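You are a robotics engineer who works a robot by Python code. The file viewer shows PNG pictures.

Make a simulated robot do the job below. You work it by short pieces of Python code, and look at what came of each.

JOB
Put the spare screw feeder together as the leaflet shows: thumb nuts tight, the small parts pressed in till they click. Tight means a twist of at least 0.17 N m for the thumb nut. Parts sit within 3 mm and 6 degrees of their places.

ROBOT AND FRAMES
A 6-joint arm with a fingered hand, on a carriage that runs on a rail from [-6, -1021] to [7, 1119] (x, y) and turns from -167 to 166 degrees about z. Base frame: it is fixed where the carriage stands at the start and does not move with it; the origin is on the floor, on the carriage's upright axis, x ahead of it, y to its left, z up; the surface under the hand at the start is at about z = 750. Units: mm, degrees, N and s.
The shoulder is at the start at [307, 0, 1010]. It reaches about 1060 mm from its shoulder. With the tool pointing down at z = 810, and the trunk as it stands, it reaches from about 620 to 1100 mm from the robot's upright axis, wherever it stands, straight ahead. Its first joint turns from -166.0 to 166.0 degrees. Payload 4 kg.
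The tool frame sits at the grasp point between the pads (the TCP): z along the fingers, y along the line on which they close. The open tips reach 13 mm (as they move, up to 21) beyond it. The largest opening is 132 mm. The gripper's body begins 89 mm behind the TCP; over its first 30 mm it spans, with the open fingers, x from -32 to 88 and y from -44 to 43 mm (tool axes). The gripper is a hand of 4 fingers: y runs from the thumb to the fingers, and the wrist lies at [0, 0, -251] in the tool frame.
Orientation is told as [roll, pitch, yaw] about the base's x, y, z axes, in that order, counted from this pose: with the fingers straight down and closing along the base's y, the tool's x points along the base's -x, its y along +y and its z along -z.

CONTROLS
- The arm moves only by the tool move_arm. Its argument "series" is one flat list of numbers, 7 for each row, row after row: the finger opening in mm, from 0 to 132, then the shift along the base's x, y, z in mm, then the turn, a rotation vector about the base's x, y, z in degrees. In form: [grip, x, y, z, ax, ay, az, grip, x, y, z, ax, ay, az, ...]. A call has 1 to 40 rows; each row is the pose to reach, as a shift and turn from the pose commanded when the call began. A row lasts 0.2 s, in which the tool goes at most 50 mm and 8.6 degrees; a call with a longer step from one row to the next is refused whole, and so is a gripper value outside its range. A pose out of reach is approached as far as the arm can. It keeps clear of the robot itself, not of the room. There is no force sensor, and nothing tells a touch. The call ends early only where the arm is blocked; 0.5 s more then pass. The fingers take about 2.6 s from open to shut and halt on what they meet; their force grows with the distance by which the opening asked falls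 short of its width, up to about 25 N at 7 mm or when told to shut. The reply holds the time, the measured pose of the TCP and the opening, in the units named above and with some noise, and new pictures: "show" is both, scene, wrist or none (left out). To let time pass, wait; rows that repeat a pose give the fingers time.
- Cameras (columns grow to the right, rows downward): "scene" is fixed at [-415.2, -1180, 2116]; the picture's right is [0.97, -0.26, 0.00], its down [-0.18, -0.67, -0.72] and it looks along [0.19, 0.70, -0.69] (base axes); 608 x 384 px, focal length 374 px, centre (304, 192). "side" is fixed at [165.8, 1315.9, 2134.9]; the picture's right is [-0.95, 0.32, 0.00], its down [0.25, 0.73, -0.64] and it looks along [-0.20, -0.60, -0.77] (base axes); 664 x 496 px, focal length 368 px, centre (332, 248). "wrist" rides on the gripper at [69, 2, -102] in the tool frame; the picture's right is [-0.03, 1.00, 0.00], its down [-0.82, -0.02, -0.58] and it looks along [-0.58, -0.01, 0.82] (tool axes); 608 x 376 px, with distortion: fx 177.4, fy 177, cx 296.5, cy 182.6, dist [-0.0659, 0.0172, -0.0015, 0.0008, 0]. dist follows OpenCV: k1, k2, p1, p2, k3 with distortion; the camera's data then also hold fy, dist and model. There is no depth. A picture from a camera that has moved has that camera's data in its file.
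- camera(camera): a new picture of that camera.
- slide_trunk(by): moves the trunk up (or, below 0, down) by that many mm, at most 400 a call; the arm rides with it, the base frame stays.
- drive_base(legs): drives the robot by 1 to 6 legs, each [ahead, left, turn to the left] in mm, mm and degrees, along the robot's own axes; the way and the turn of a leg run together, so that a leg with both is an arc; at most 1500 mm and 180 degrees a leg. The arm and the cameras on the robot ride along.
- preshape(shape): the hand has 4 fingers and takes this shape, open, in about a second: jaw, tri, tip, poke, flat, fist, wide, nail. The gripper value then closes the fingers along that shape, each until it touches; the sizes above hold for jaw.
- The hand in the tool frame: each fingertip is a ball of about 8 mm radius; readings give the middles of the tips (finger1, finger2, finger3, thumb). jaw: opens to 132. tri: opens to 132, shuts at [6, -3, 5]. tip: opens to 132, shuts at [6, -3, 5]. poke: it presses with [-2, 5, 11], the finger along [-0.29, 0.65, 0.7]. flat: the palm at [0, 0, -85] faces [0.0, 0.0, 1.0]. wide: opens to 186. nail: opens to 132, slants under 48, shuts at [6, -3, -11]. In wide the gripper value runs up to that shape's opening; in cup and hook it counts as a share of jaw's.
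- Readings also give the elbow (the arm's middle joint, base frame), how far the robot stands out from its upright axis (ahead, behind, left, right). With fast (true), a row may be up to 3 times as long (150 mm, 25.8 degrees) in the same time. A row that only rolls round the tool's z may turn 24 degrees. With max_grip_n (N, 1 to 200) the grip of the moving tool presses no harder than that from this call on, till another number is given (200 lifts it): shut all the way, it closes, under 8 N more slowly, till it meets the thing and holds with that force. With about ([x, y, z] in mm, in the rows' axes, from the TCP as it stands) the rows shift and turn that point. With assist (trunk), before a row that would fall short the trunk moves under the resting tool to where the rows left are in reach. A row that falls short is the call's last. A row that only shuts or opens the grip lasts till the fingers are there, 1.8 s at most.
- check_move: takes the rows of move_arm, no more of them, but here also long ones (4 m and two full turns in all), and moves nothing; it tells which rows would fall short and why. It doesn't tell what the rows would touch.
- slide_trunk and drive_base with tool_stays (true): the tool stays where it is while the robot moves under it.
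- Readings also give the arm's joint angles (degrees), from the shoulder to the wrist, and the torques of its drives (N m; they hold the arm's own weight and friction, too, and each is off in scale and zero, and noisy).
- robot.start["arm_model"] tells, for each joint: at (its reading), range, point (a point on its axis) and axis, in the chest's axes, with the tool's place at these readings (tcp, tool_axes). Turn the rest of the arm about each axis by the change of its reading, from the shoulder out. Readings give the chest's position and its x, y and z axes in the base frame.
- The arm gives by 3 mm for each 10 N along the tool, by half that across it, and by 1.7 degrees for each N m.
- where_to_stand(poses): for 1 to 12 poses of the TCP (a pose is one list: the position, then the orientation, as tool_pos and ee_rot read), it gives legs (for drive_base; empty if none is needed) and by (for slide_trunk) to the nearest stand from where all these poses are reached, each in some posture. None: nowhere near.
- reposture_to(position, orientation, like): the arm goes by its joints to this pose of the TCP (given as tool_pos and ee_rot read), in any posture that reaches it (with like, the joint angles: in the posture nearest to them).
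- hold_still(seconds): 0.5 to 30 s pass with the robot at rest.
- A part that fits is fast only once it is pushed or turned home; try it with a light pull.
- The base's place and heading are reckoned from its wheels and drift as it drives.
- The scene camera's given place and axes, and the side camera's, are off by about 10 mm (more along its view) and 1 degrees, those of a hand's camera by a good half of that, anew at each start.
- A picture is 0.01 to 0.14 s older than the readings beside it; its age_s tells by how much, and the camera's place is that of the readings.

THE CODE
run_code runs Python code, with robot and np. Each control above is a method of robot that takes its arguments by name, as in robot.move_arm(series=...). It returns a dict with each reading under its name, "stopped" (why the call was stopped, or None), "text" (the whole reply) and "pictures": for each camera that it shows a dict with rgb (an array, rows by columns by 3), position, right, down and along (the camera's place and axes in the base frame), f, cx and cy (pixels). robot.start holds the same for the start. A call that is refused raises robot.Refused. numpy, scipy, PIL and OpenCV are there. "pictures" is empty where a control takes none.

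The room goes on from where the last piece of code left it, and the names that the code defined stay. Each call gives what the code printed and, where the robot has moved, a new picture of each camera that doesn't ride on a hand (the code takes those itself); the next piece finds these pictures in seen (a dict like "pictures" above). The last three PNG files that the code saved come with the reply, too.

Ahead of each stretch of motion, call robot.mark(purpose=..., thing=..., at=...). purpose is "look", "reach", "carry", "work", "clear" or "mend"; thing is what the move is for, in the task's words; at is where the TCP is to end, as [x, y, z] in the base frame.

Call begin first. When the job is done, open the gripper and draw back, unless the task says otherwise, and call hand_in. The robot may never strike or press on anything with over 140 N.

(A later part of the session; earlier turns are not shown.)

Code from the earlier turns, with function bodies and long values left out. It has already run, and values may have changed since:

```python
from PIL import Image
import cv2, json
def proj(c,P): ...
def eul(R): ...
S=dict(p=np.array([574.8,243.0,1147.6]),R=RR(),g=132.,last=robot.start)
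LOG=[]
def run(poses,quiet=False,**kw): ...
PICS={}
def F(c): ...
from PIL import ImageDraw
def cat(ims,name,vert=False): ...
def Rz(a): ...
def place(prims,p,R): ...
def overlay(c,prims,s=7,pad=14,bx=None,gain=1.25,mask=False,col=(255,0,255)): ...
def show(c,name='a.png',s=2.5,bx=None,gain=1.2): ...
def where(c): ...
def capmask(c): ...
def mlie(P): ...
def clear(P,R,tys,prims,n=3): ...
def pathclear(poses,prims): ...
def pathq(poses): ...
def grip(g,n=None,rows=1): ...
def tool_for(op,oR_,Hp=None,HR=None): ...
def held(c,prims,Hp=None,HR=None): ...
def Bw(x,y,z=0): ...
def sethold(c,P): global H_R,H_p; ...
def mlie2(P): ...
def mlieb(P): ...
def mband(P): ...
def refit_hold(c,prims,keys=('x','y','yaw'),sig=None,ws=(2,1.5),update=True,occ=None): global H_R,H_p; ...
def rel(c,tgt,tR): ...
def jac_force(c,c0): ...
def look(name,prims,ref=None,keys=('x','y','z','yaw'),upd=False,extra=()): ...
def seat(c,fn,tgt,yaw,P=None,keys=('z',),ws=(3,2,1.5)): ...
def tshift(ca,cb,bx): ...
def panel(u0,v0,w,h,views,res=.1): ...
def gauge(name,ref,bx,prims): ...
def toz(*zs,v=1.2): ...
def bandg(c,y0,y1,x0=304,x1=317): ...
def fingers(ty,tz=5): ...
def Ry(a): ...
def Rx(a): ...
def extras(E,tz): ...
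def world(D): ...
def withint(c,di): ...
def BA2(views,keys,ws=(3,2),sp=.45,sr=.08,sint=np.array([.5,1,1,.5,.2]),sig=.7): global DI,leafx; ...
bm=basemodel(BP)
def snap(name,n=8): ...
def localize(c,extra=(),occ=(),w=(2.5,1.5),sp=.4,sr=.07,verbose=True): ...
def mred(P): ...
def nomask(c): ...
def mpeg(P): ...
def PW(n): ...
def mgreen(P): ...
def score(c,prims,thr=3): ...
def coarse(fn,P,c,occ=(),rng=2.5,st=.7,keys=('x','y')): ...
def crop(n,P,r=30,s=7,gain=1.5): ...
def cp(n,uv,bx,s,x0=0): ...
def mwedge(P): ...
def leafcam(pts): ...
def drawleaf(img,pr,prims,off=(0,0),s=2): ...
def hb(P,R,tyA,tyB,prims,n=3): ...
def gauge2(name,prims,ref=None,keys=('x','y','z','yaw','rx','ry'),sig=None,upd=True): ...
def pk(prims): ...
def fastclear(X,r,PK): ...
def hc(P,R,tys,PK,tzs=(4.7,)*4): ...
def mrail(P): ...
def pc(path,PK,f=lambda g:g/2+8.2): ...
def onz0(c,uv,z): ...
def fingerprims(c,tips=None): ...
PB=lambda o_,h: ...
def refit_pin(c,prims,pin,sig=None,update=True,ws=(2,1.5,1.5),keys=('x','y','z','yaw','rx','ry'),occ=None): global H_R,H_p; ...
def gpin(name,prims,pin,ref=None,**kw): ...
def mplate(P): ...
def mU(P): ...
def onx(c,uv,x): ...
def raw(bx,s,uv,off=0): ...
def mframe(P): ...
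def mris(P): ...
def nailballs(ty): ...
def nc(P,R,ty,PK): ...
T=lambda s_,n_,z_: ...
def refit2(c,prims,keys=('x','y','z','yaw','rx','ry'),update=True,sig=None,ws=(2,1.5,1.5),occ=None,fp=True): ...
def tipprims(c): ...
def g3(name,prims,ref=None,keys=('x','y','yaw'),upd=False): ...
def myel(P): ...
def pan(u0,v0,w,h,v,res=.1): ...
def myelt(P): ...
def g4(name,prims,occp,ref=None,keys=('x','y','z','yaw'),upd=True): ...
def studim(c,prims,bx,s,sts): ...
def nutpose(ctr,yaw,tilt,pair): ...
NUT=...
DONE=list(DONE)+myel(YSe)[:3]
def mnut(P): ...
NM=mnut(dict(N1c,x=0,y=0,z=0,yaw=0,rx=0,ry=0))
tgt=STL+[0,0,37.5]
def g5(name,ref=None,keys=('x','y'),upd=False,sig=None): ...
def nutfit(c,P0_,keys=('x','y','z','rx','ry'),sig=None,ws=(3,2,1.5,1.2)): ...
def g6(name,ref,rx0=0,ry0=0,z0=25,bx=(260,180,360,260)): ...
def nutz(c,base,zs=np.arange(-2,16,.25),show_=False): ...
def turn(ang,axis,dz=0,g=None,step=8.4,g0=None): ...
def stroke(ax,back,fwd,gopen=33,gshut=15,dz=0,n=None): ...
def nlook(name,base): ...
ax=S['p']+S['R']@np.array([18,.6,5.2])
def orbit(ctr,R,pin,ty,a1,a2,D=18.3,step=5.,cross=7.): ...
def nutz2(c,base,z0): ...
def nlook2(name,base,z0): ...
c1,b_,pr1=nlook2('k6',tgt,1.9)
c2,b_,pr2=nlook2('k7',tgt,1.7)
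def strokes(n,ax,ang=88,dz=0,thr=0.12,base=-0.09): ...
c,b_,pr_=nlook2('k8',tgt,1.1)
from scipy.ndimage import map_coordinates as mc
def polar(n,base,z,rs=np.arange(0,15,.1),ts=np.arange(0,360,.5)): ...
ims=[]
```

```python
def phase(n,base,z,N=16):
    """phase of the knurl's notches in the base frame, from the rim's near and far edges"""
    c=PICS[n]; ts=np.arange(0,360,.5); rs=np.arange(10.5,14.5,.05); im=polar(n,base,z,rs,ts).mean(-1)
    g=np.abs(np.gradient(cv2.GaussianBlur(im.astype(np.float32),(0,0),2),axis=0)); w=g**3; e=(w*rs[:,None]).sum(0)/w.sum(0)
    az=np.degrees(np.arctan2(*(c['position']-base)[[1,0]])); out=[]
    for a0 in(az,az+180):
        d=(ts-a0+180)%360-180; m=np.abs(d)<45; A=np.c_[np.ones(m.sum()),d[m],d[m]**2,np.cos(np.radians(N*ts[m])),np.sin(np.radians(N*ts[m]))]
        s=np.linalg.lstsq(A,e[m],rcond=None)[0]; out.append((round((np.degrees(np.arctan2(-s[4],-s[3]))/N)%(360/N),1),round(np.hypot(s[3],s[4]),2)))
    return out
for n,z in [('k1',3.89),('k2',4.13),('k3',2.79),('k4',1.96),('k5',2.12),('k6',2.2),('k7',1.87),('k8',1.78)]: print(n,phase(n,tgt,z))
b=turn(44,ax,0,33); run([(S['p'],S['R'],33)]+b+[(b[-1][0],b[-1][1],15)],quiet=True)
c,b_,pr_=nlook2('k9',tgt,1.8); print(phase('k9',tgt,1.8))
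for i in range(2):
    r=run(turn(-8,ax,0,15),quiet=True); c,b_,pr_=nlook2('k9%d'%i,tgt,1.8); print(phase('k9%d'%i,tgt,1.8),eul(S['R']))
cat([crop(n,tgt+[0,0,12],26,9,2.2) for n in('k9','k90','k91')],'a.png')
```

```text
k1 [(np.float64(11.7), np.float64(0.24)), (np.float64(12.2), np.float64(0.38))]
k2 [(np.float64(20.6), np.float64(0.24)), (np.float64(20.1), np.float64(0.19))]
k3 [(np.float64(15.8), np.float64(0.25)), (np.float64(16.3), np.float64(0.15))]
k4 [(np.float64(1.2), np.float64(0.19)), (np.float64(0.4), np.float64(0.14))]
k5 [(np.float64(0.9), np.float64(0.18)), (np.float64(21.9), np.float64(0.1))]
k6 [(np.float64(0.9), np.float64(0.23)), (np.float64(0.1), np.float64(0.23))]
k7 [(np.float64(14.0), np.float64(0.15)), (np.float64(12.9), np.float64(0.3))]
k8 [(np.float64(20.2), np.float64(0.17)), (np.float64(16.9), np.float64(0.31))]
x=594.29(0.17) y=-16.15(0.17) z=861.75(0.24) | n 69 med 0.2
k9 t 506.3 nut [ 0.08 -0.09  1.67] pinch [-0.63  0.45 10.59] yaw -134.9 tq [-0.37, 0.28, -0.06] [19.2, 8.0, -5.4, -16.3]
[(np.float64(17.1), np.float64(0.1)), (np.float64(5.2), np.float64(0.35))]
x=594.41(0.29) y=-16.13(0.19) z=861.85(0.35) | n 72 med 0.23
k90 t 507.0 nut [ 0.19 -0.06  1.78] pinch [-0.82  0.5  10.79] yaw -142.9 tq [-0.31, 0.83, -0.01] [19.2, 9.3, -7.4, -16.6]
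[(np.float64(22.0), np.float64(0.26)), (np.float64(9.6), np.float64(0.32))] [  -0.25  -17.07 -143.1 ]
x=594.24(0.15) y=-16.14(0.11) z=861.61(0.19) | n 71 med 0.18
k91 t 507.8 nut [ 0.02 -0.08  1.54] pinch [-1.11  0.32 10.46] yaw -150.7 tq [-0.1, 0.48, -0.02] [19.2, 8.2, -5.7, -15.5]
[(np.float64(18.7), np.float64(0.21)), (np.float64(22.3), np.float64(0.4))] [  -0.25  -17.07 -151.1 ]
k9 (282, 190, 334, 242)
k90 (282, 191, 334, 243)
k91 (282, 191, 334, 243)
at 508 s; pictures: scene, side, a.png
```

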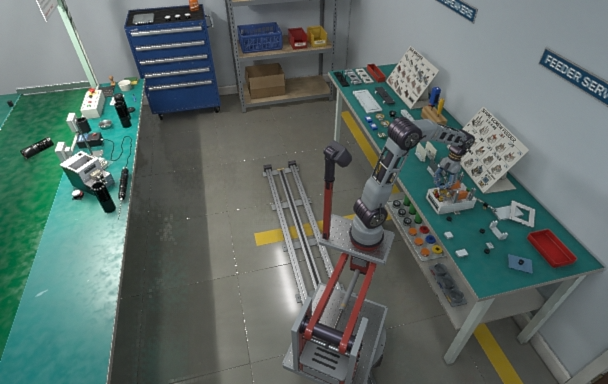

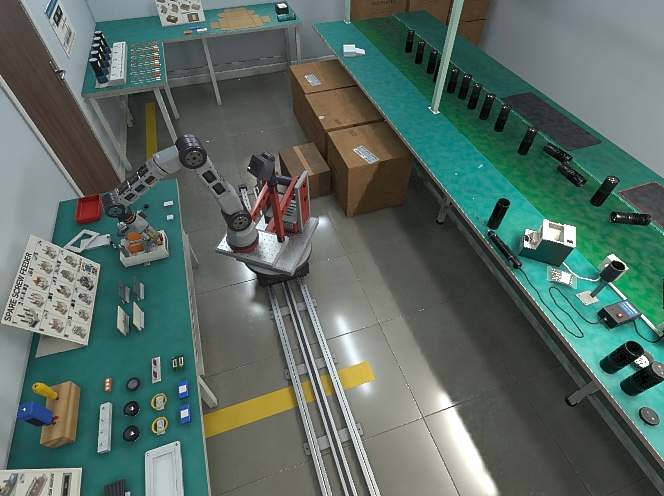

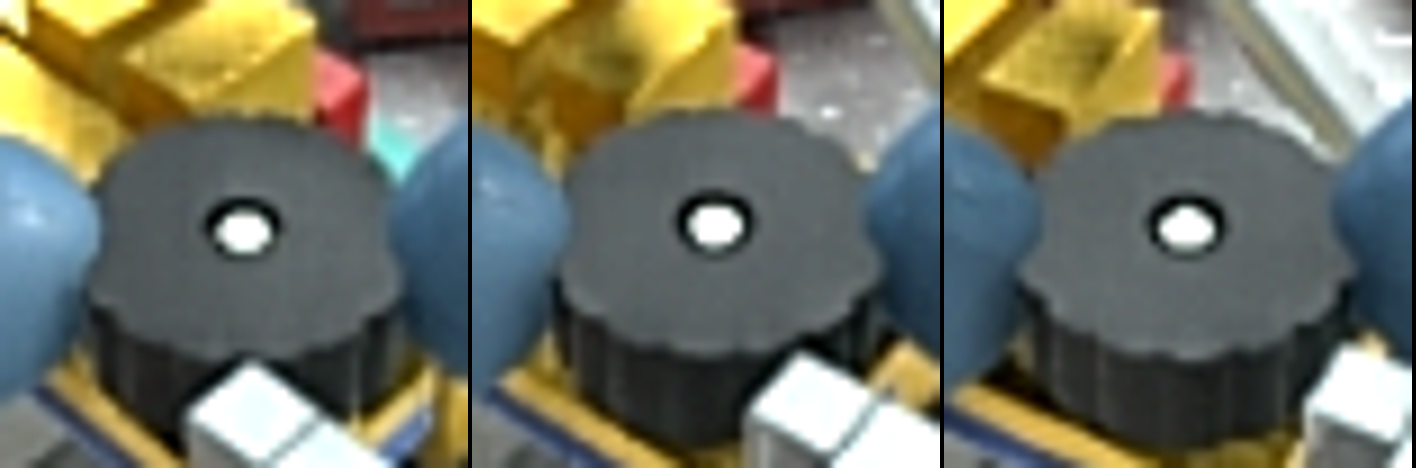

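```python
def side(n,base,z,t0,t1,r=12.3,dt=.1,zs=np.arange(16,2,-.1)):
    c=PICS[n]; g=c['rgb'].astype(np.float32).mean(-1); ts=np.arange(t0,t1,dt)
    T,Z=np.meshgrid(np.radians(ts),zs); P=base+np.c_[(r*np.cos(T)).ravel(),(r*np.sin(T)).ravel(),z+Z.ravel()]
    uv=proj(c,P); im=mc(g,[uv[:,1],uv[:,0]],order=3).reshape(len(zs),len(ts)); I=Image.fromarray(np.clip((im-10)*4,0,255).astype(np.uint8)).convert('RGB'); d=ImageDraw.Draw(I); d.text((2,2),n,fill=(255,0,0))
    for a in np.arange(np.ceil(t0/22.5)*22.5,t1,22.5): d.line([(a-t0)/dt,0,(a-t0)/dt,14],fill=(255,0,0))
    return I
cat([side(n,tgt,z,-35,100) for n,z in [('k4',1.9),('k7',1.85),('k8',1.78),('k9',1.67),('k90',1.78),('k91',1.54)]],'a.png',True)
```

```text
at 508 s; pictures: a.png
```

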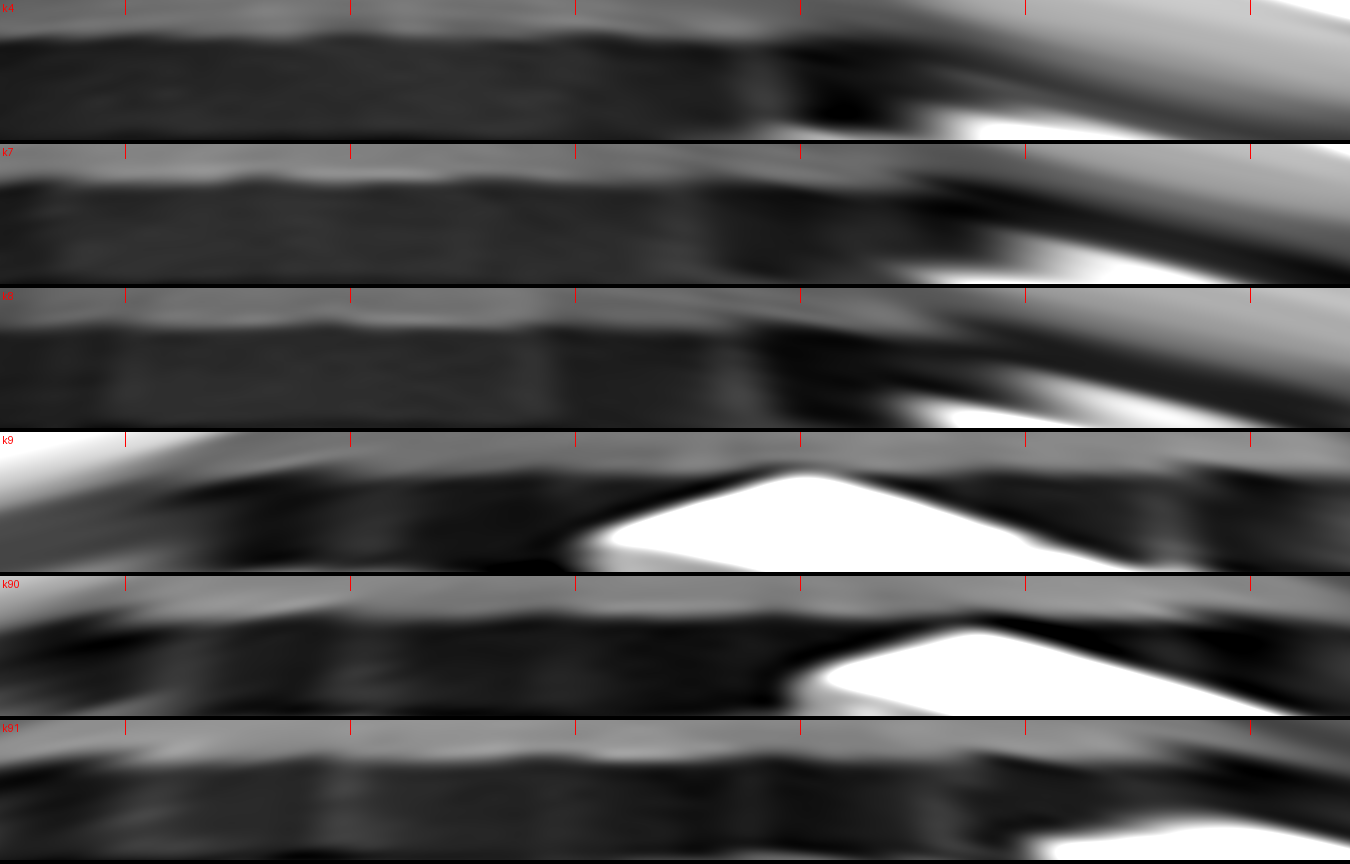

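```python
r=run([(S['p'],S['R'],0)],quiet=True,max_grip_n=200); print(r['t'],r['fingertips'],r['joint torques'][4:])
r=run(turn(-28,ax,0,0,step=7),quiet=True); print(r['t'],r['fingertips'],r['joint torques'][4:],r['ee_rot'])
c,b_,pr_=nlook2('k10',tgt,1.7); print(phase('k10',tgt,1.7))
cat([side(n,tgt,z,-35,100) for n,z in [('k8',1.78),('k91',1.54),('k10',1.7)]]+[crop('k10',tgt+[0,0,12],34,9,2.2)],'a.png',True)
```

```text
508.5 [[18.2, 18.2, 4.5], [-18.0, 6.3, -0.7], [-18.5, -4.1, -0.1], [18.1, -14.8, 5.1]] [-0.29, 0.41, 0.02]
509.9 [[18.2, 18.2, 4.5], [-18.5, 5.5, 1.2], [-18.5, -4.1, -0.1], [17.2, -14.6, 4.9]] [0.26, -0.98, 0.05] [-0.4, -17.3, -179.0]
x=594.21(0.15) y=-16.03(0.09) z=861.91(0.17) | n 74 med 0.18
k10 t 509.9 nut [-0.01  0.04  1.83] pinch [-3.16  1.6  10.89] yaw -178.9 tq [0.26, -0.98, 0.05] [18.2, 5.5, -4.1, -14.6]
[(np.float64(7.6), np.float64(0.23)), (np.float64(10.7), np.float64(0.16))]
k10 (273, 186, 341, 254)
at 510 s; pictures: scene, side, a.png
```

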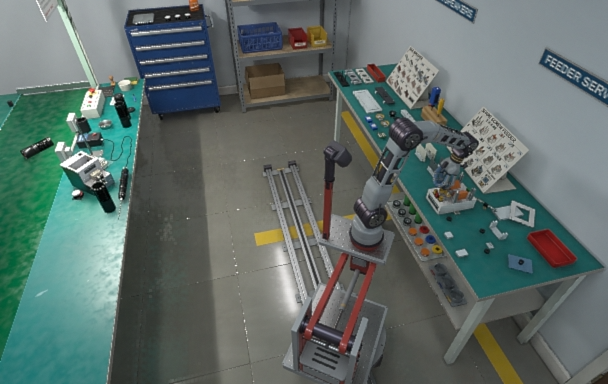

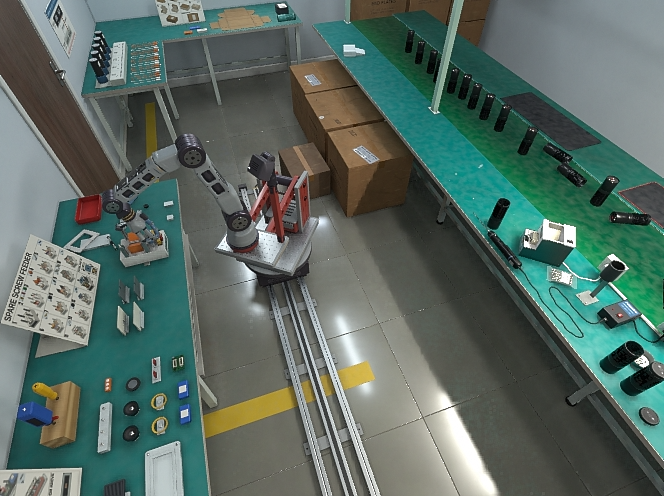

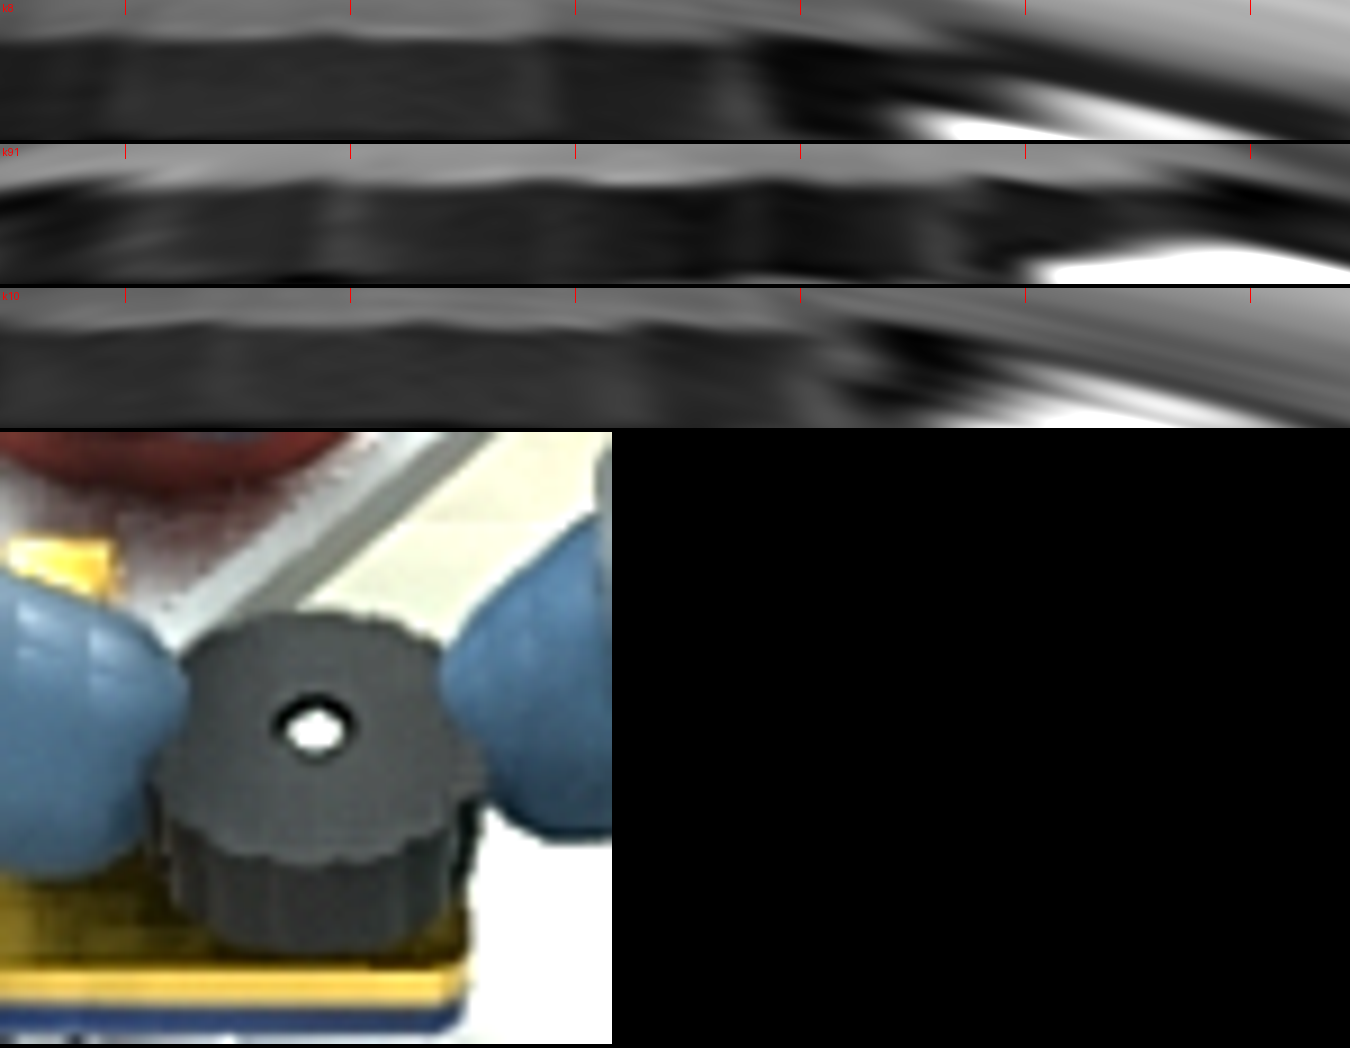

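```python
print(NUT)
ims=[]
for n,z in [('k5',1.8),('k91',1.8),('k8',1.8)]:
    c=PICS[n]; u,v=np.array([607,375])-proj(c,tgt+[0,0,6])[0]; bx=(int(u-22),int(v-22),int(u+22),int(v+26))
    im=(np.clip((F(c).astype(float)/255)**.55*1.2,0,1)*255).astype(np.uint8); I=Image.fromarray(im).crop(bx).resize((44*10,48*10),Image.BICUBIC)
    o=overlay(c,place(NM,tgt+[0,0,z],np.eye(3))+list(DONE),s=10,bx=bx,gain=2); ims.append(cat([I,o],None,True))
cat(ims,'a.png')
```

```text
{'n0': {'x': np.float64(580.070045329928), 'y': np.float64(-153.4003460904305), 'z': 749.8724794201469, 'yaw': 0, 'r': 12.25, 'h': 12.5, 'hr': 2.5}, 'n1': {'x': np.float64(529.5235043948483), 'y': np.float64(-186.5633247482998), 'z': 749.8724794201469, 'yaw': 0, 'r': 12.25, 'h': 12.5, 'hr': 2.5}, 'n2': {'x': np.float64(692.6929902421007), 'y': np.float64(-264.4109993608658), 'z': 749.8724794201469, 'yaw': 0, 'r': 12.25, 'h': 12.5, 'hr': 2.5}, 'n3': {'x': np.float64(642.4850162561042), 'y': np.float64(-376.82944515164047), 'z': 749.8724794201469, 'yaw': 0, 'r': 12.25, 'h': 12.5, 'hr': 2.5}}
at 510 s; pictures: a.png
```

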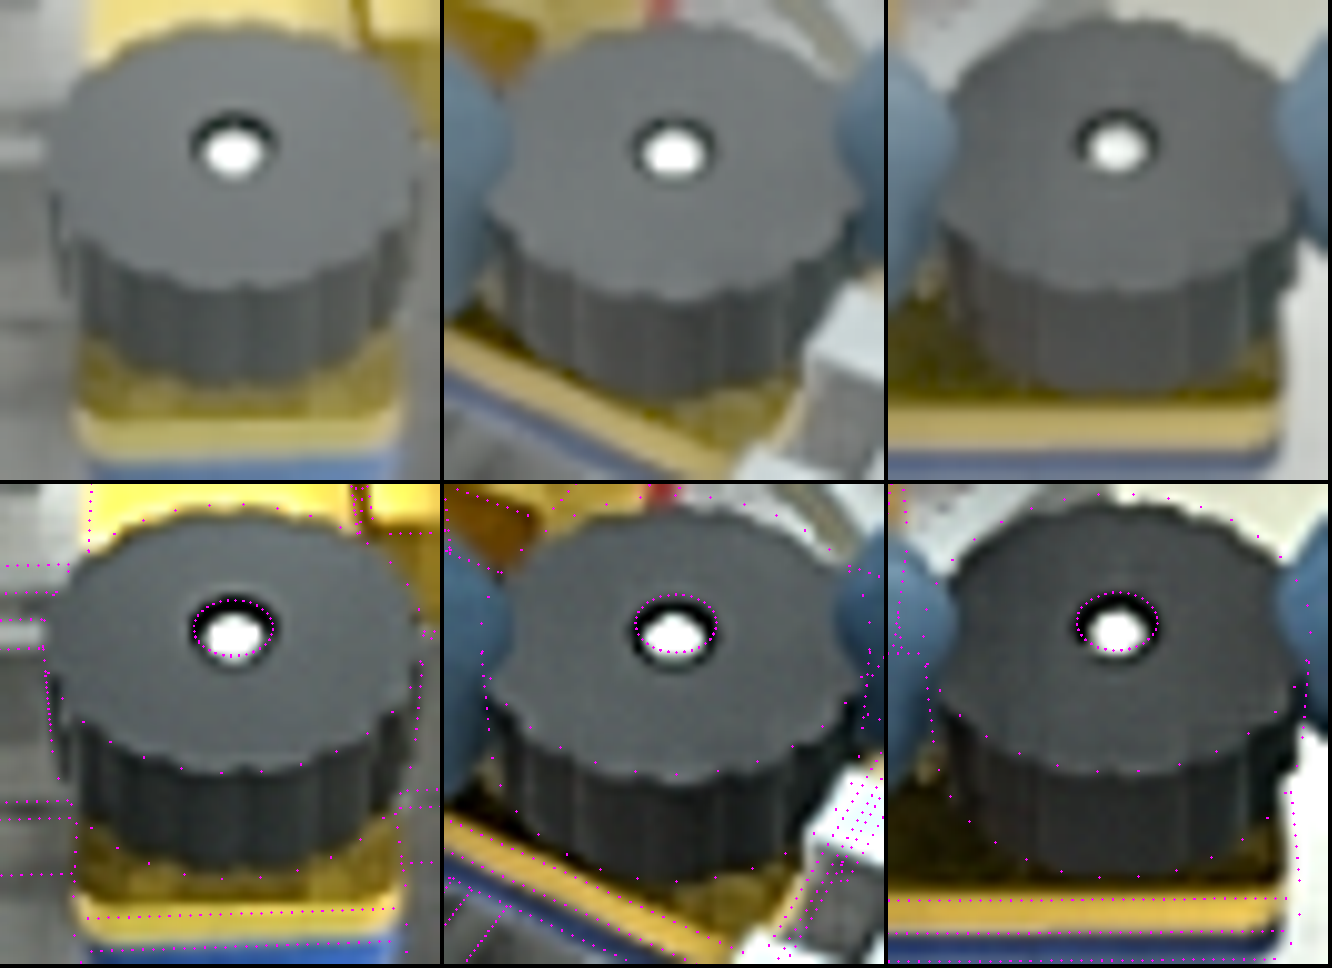

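```python
r=robot.camera(camera='wrist'); print([k for k in r])
for i in range(3):
    r=robot.hold_still(seconds=0.5); print(r['t'],r['joint torques'],r['tool_pos'],r['ee_rot'],r['fingertips'])
print([ (x['t'],x['joint torques'][4:]) for x in LOG[-40:]])
```

```text
['stopped', 'text', 'taken', 'pictures']
510.4 [0.92, -13.51, 0.41, -11.16, 0.17, -1.06, 0.06] [575.7, -15.7, 869.2] [-0.5, -17.3, -179.0] [[18.2, 18.2, 4.5], [-18.5, 5.5, 1.2], [-18.5, -4.1, -0.1], [18.1, -15.2, 4.8]]
510.9 [0.86, -13.55, 0.35, -11.07, 0.18, -1.06, 0.08] [575.7, -15.7, 869.2] [-0.5, -17.3, -179.0] [[18.2, 18.2, 4.5], [-18.5, 5.5, 1.2], [-18.5, -4.1, -0.1], [18.1, -15.2, 4.8]]
511.4 [0.85, -13.41, 0.41, -11.13, 0.16, -1.06, 0.05] [575.7, -15.7, 869.2] [-0.5, -17.3, -179.0] [[18.2, 18.2, 4.5], [-18.5, 5.5, 1.2], [-18.5, -4.1, -0.1], [18.1, -15.2, 4.8]]
[(329.7, [0.26, -0.44, -0.03]), (330.9, [-0.18, 0.26, -0.13]), (335.2, [-0.34, 0.22, -0.05]), (336.6, [-0.27, 0.19, -0.11]), (337.9, [-0.23, 0.16, -0.09]), (338.9, [-0.36, 0.19, -0.06]), (340.0, [-0.28, 0.26, -0.11]), (341.4, [-0.25, 0.24, -0.09]), (342.7, [-0.13, -0.22, -0.1]), (343.5, [-0.14, -0.11, -0.12]), (346.0, [-0.16, 0.38, -0.08]), (353.4, [0.53, 1.01, -0.05]), (360.7, [0.2, 1.14, -0.08]), (363.3, [-0.2, 0.34, -0.06]), (371.5, [-0.12, 0.6, -0.05]), (376.8, [0.39, 1.12, -0.07]), (384.3, [0.7, 0.75, -0.12]), (391.7, [0.21, 0.92, -0.11]), (399.0, [0.31, 0.98, -0.07]), (406.3, [0.2, 1.77, -0.03]), (413.6, [0.51, 2.2, -0.12]), (421.0, [0.53, 1.23, -0.04]), (428.6, [0.5, 0.53, -0.12]), (436.0, [0.4, 0.94, -0.12]), (443.3, [0.58, 0.93, -0.1]), (450.9, [0.43, 1.22, -0.12]), (458.0, [0.64, 0.76, -0.07]), (465.2, [-0.05, 1.49, -0.08]), (469.0, [-0.33, 0.24, -0.05]), (470.3, [-0.69, 0.45, -0.05]), (473.1, [0.44, 0.87, -0.1]), (480.4, [0.31, -0.1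, -0.04]), (488.0, [0.55, 0.16, -0.09]), (495.2, [0.59, 0.45, -0.05]), (502.3, [-0.14, 0.3, -0.02]), (506.3, [-0.37, 0.28, -0.06]), (507.0, [-0.31, 0.83, -0.01]), (507.8, [-0.1, 0.48, -0.02]), (508.5, [-0.29, 0.41, 0.02]), (509.9, [0.26, -0.98, 0.05])]
at 511 s; pictures: scene, side
```

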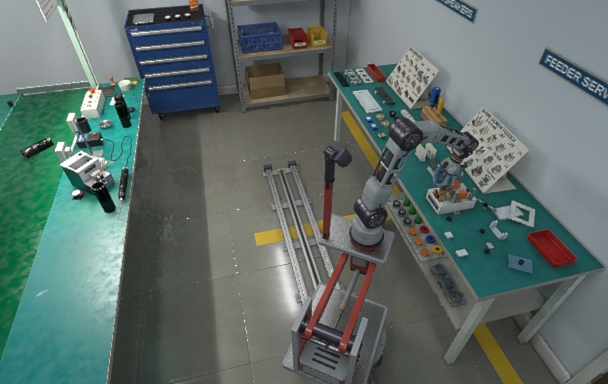

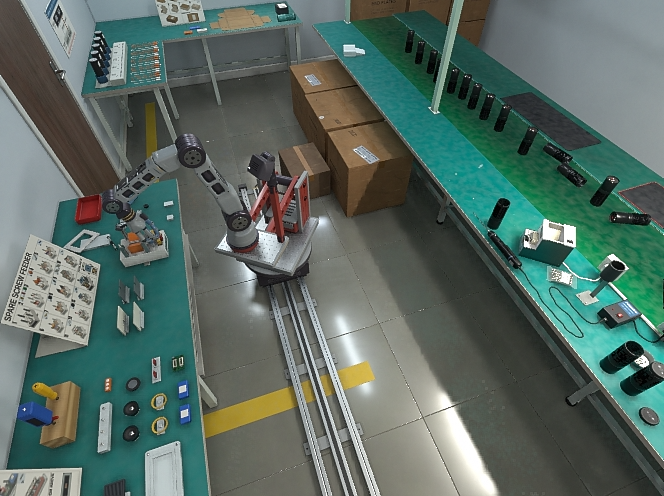

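```python
sp,sR=S['p'].copy(),S['R'].copy()
b=turn(42,ax,0,31); Rb=b[-1][1]; ey=Rb@[0,1,0]; ex=np.cross(ey,[0,0,-1]); ex/=np.linalg.norm(ex); print(ex,ey,Rb@[1,0,0])
ex=Rb@[1,0,0]; ex[2]=0; ex/=np.linalg.norm(ex)
sh=0.5*ex+1.0*ey
b=[(p+sh*(k+1)/len(b),R,g) for k,(p,R,g) in enumerate(b)]
r=run([(sp,sR,31)]+b,quiet=True); c0,b_,pr_=nlook2('k11',tgt,1.7); print(r['joint torques'])
ax=ax+1.0*ey*0
r=run([(S['p'],S['R'],0)],quiet=True); c1,b_,pr_=nlook2('k12',tgt,1.7); print(r['joint torques'],r['fingertips'])
def easeturn(angs,ax,g=0):
    rows=[]; a=0
    for d in angs:
        a+=d; Z=Rz(-a); rows.append((ax+Z@(S['p']-ax),Z@S['R'],g))
    return rows
r=run(easeturn([3,4,4,3,2,1,.6,.4],ax),quiet=True); c2,b_,pr_=nlook2('k13',tgt,1.7); print(r['joint torques'],r['fingertips'],eul(S['R']))
cat([side(n,tgt,1.7,-35,100) for n in ['k10','k11','k12','k13']],'a.png',True)
```

```text
[0.73 0.68 0.  ] [ 0.68 -0.73 -0.  ] [ 0.7   0.65 -0.29]
x=594.25(0.13) y=-16.21(0.14) z=861.59(0.20) | n 127 med 0.23
k11 t 513.8 nut [ 0.04 -0.15  1.52] pinch [-0.67  0.05 10.52] yaw -137.0 tq [-0.19, 0.36, -0.06] [24.3, 23.3, -22.6, -23.0]
[0.8, -12.5, 0.39, -8.09, -0.19, 0.36, -0.06]
x=594.27(0.14) y=-16.08(0.12) z=861.74(0.18) | n 78 med 0.25
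k12 t 515.0 nut [ 0.05 -0.02  1.66] pinch [-0.52 -0.19 10.35] yaw -137.2 tq [-0.11, 0.42, -0.06] [19.6, 8.8, -9.9, -19.8]
[0.71, -12.5, 0.36, -7.95, -0.11, 0.42, -0.06] [[17.8, 19.6, 6.3], [-17.9, 8.8, 6.4], [-18.6, -9.9, 5.3], [18.1, -19.8, 4.6]]
x=594.17(0.17) y=-15.90(0.13) z=863.38(0.23) | n 76 med 0.32
k13 t 517.2 nut [-0.05  0.16  3.31] pinch [-2.24 -0.41 10.15] yaw -154.6 tq [-0.02, 0.64, 0.01] [17.3, 3.6, -5.2, -16.5]
[0.59, -14.28, 0.43, -8.87, -0.02, 0.64, 0.01] [[17.9, 17.3, 4.9], [-18.7, 3.6, 3.9], [-18.2, -5.2, 5.0], [17.8, -16.5, 4.3]] [  -0.25  -17.07 -155.1 ]
at 517 s; pictures: scene, side, a.png
```

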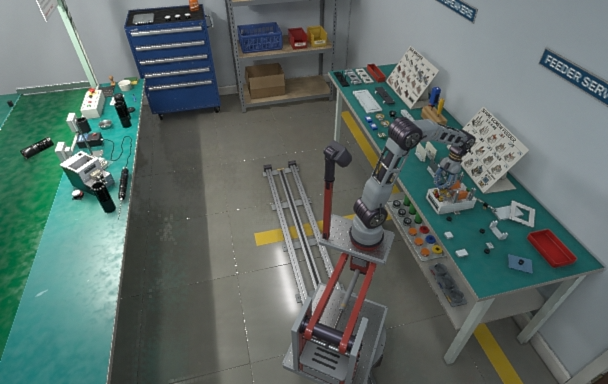

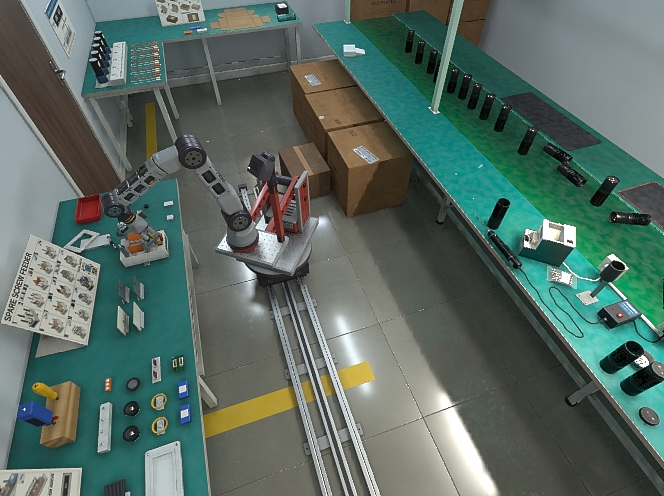

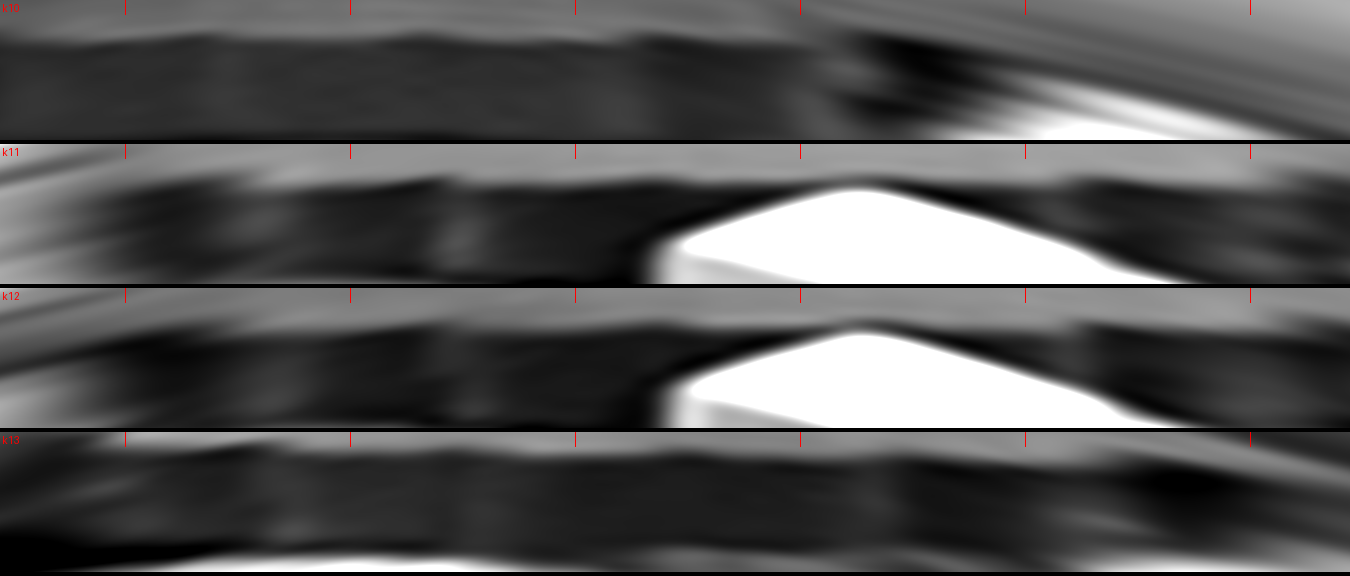

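```python
for n in('k11','k12','k13'):
    c=PICS[n]; print(n,c['e'],c['tp'],eul(c['tR']),c['cmd'][0],eul(c['cmd'][1]))
c=PICS['k13']
cat([overlay(c,bm+list(DONE)+place(NM,tgt+[0,0,1.7],np.eye(3)),s=3,bx=(100,130,440,376),gain=1.3),cat([crop(n,tgt+[0,0,8],30,8,2) for n in('k12','k13')],None)],'a.png',True)
```

```text
k11 [ 0.3  -0.28 -0.76  0.   -0.03  0.03] [581.1 -26.1 869.3] [  -0.7  -16.9 -137. ] [582.16 -28.37 869.96] [  -0.25  -17.07 -137.1 ]
k12 [ 0.33  0.3  -0.46 -0.04  0.01  0.06] [581.2 -26.3 869.2] [  -0.6  -16.7 -137.3] [582.16 -28.37 869.96] [  -0.25  -17.07 -137.1 ]
k13 [-0.46 -0.65 -1.02 -0.09  0.04  0.2 ] [578.  -21.8 869.4] [  -0.4  -17.2 -154.8] [579.12 -24.2  869.96] [  -0.25  -17.07 -155.1 ]
k12 (279, 190, 339, 250)
k13 (279, 192, 339, 252)
at 517 s; pictures: a.png
```

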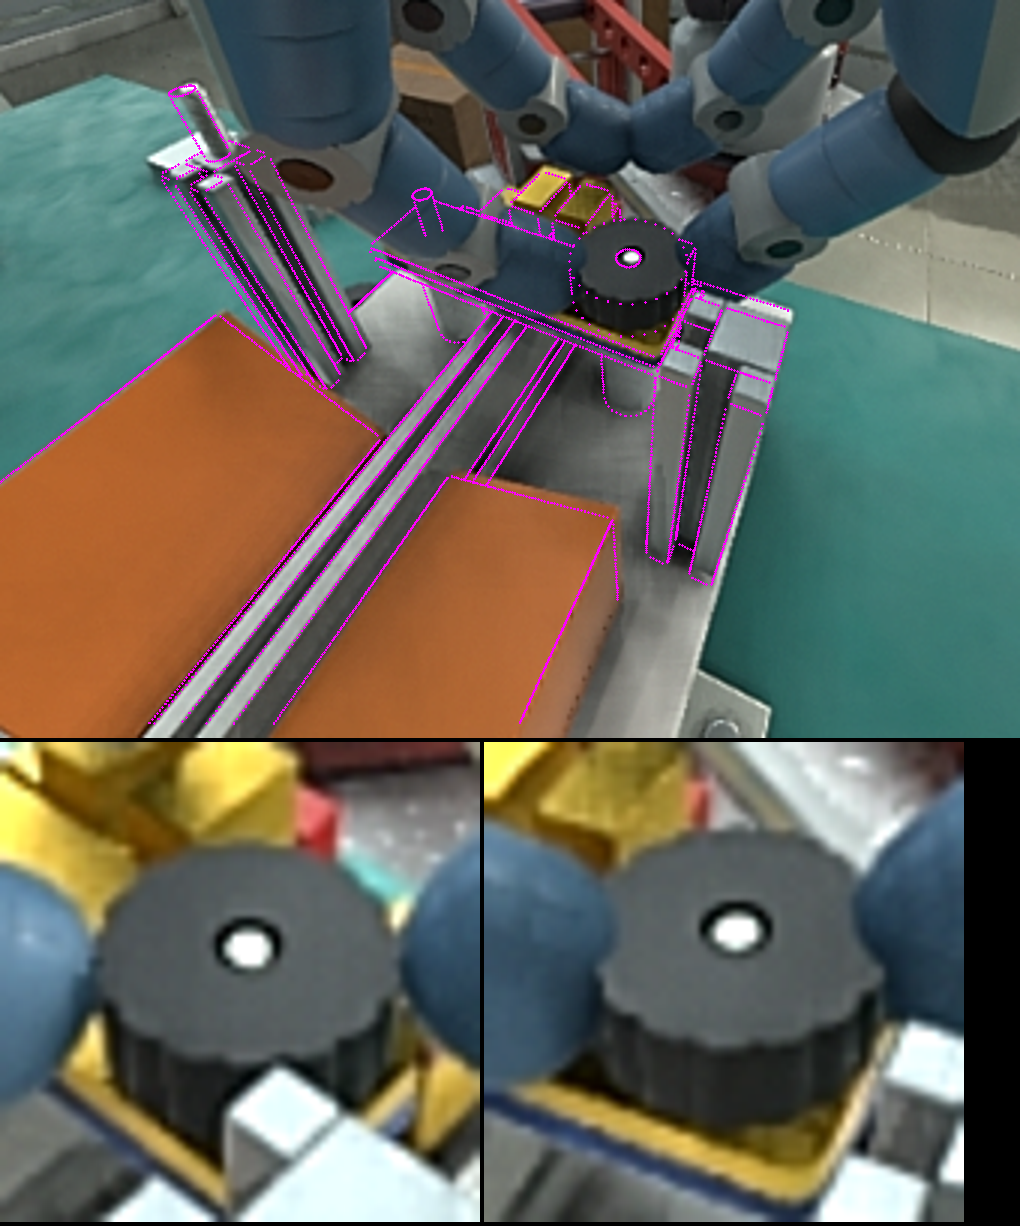

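```python
c=PICS['k10']; print(c['tp']-c['cmd'][0])
ex=S['R']@[1,0,0]; ex[2]=0; ex/=np.linalg.norm(ex)
def rd(r): print(r['t'],r['joint torques'],np.round(np.array(r['tool_pos'])-S['p'],1),r['ee_rot'],r['fingertips'][0],r['fingertips'][3])
rd(robot.hold_still(seconds=0.5))
r=run([(S['p']+1.0*ex,S['R'],0),(S['p']+2.0*ex,S['R'],0)],quiet=True); rd(r)
rd(robot.hold_still(seconds=0.5))
c2,b_,pr_=nlook2('k14',tgt,1.7)
cat([crop(n,tgt+[0,0,8],30,8,2) for n in('k13','k14')],'a.png')
```

```text
[-1.01  0.89 -0.76]
517.8 [0.67, -14.7, 0.22, -9.63, -0.07, 0.87, 0.03] [-1.3  2.4 -0.2] [-0.3, -17.2, -154.7] [17.9, 17.3, 4.9] [17.8, -16.5, 4.3]
518.6 [0.31, -14.2, 0.48, -10.64, 0.26, -0.22, 0.02] [-1.   0.3 -0.5] [-0.4, -17.4, -154.7] [17.9, 17.3, 4.9] [17.8, -16.5, 4.3]
519.1 [-0.01, -14.33, 0.41, -10.54, 0.34, -0.34, 0.02] [-0.9  0.4 -0.5] [-0.4, -17.4, -154.7] [17.9, 17.3, 4.9] [17.8, -16.5, 4.3]
x=594.23(0.14) y=-16.12(0.11) z=861.74(0.17) | n 71 med 0.22
k14 t 518.6 nut [ 0.01 -0.05  1.67] pinch [ 0.17  0.04 10.32] yaw -154.7 tq [0.26, -0.22, 0.02] [17.3, 3.6, -5.2, -16.5]
k13 (279, 192, 339, 252)
k14 (280, 190, 340, 250)
at 519 s; pictures: scene, side, a.png
```

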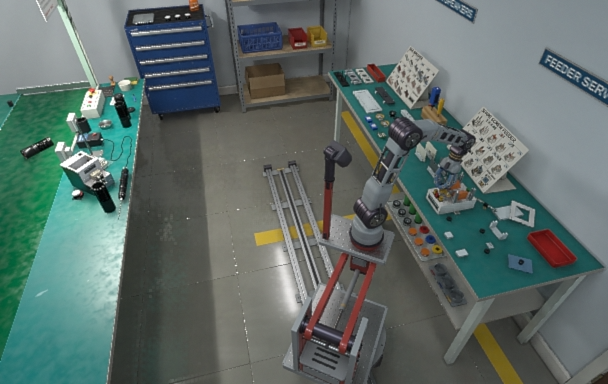

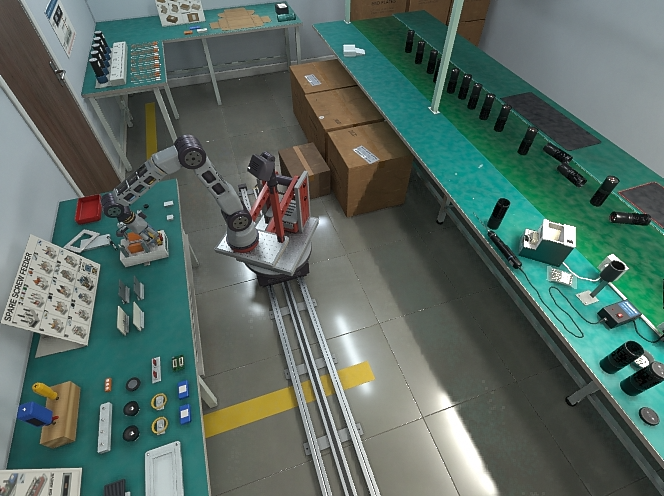

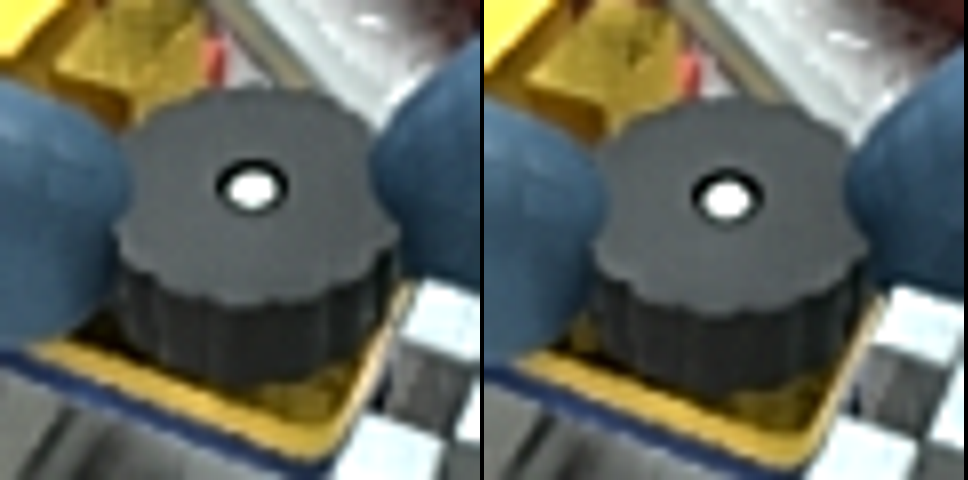

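```python
S['p']=S['p']-0.0*ex
ax2=ax+0.0
for i in range(5):
    Z=Rz(-1.0); p=ax2+Z@(S['p']-ax2)-(0.3*ex if i<3 else 0)
    r=run([(p,Z@S['R'],0)],quiet=True); rd(r)
c2,b_,pr_=nlook2('k15',tgt,1.7)
cat([side(n,tgt,1.7,-35,100) for n in ['k11','k14','k15']]+[cat([crop(n,tgt+[0,0,8],30,8,2) for n in('k14','k15')],None)],'a.png',True)
```

```text
519.9 [0.43, -14.59, 0.25, -10.21, 0.35, 0.08, 0.02] [-0.7  0.6 -0.5] [-0.3, -17.1, -155.9] [17.9, 17.3, 4.9] [17.8, -16.5, 4.3]
520.6 [0.13, -14.82, 0.26, -10.03, 0.39, 0.16, -0.01] [-0.5  1.1 -1. ] [-0.2, -17.4, -156.7] [17.9, 17.3, 4.9] [17.8, -16.5, 4.3]
521.4 [-0.23, -15.18, 0.38, -9.74, 0.41, 0.17, 0.06] [-0.3  1.2 -1.1] [-0.1, -16.9, -158.1] [17.9, 17.3, 4.9] [17.3, -15.4, 4.4]
522.9 [0.61, -15.43, 0.37, -9.94, 0.01, 0.69, 0.09] [-0.5  1.  -0.7] [-0.2, -17.1, -158.6] [17.9, 17.3, 4.9] [17.8, -17.1, 3.7]
523.7 [0.05, -15.21, 0.43, -10.12, 0.43, 0.72, 0.06] [-0.6  1.  -0.5] [-0.2, -17.2, -159.9] [17.9, 17.3, 4.9] [18.5, -15.7, 4.2]
x=594.19(0.15) y=-16.03(0.09) z=861.89(0.18) | n 67 med 0.21
k15 t 523.7 nut [-0.02  0.04  1.82] pinch [ 0.01  0.33 11.12] yaw -159.7 tq [0.43, 0.72, 0.06] [17.3, 3.6, -5.2, -15.7]
k14 (280, 190, 340, 250)
k15 (279, 191, 339, 251)
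at 524 s; pictures: scene, side, a.png
```

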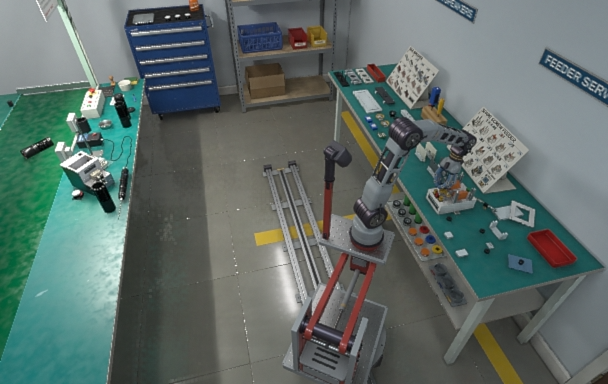

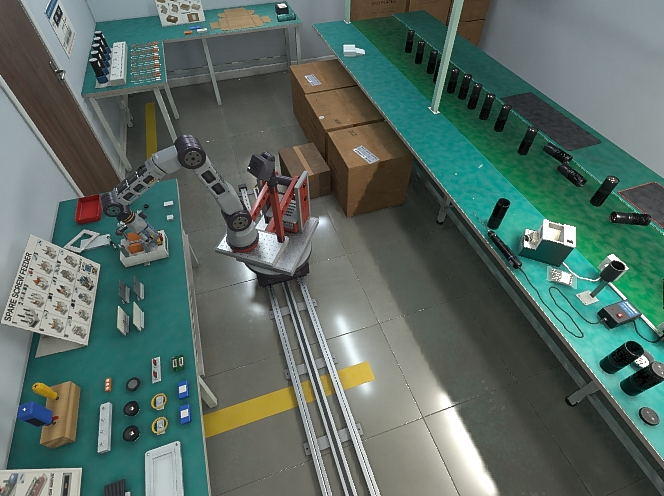

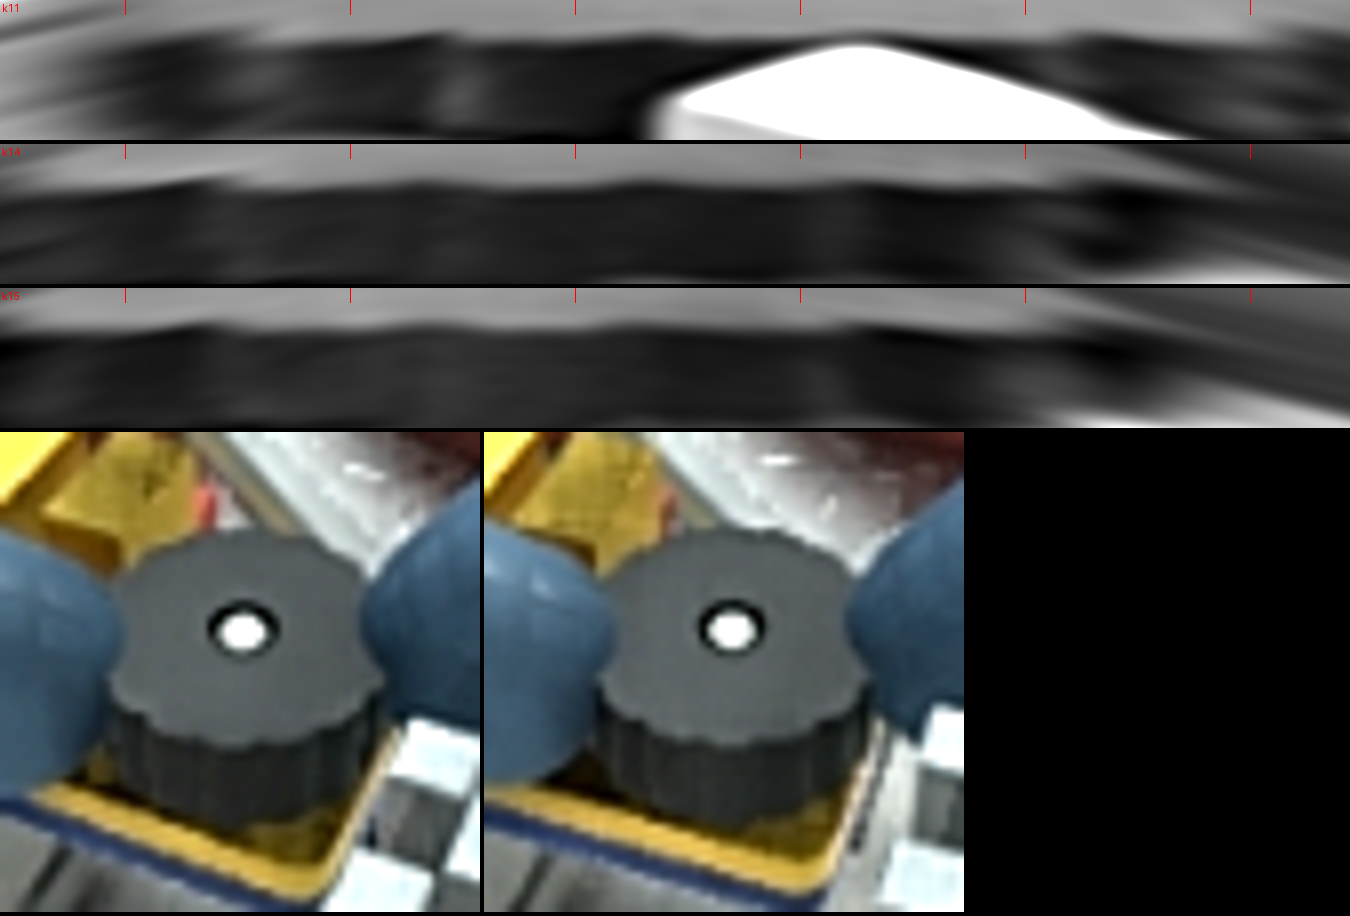

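```python
r=run(easeturn([8.4,8.4,2.2],ax2),quiet=True); rd(r)
c2,b_,pr_=nlook2('k16',tgt,1.7); print(phase('k15',tgt,1.7),phase('k16',tgt,1.7))
cat([side(n,tgt,1.7,-35,100) for n in ['k10','k15','k16']]+[show('k16',None,2,(100,50,508,326),1.3)],'a.png',True)
```

```text
524.8 [1.11, -15.26, 0.29, -9.58, 0.19, 0.75, 0.2] [-0.1  1.5 -0.6] [-0.2, -17.1, -178.7] [17.9, 17.3, 4.9] [17.5, -17.4, 4.1]
x=594.20(0.15) y=-16.09(0.09) z=861.64(0.18) | n 70 med 0.19
k16 t 524.8 nut [-0.02 -0.03  1.57] pinch [ 0.41  0.22 11.61] yaw -178.8 tq [0.19, 0.75, 0.2] [17.3, 3.6, -5.2, -17.4]
[(np.float64(7.6), np.float64(0.2)), (np.float64(10.2), np.float64(0.38))] [(np.float64(18.0), np.float64(0.28)), (np.float64(17.7), np.float64(0.22))]
at 525 s; pictures: scene, side, a.png
```

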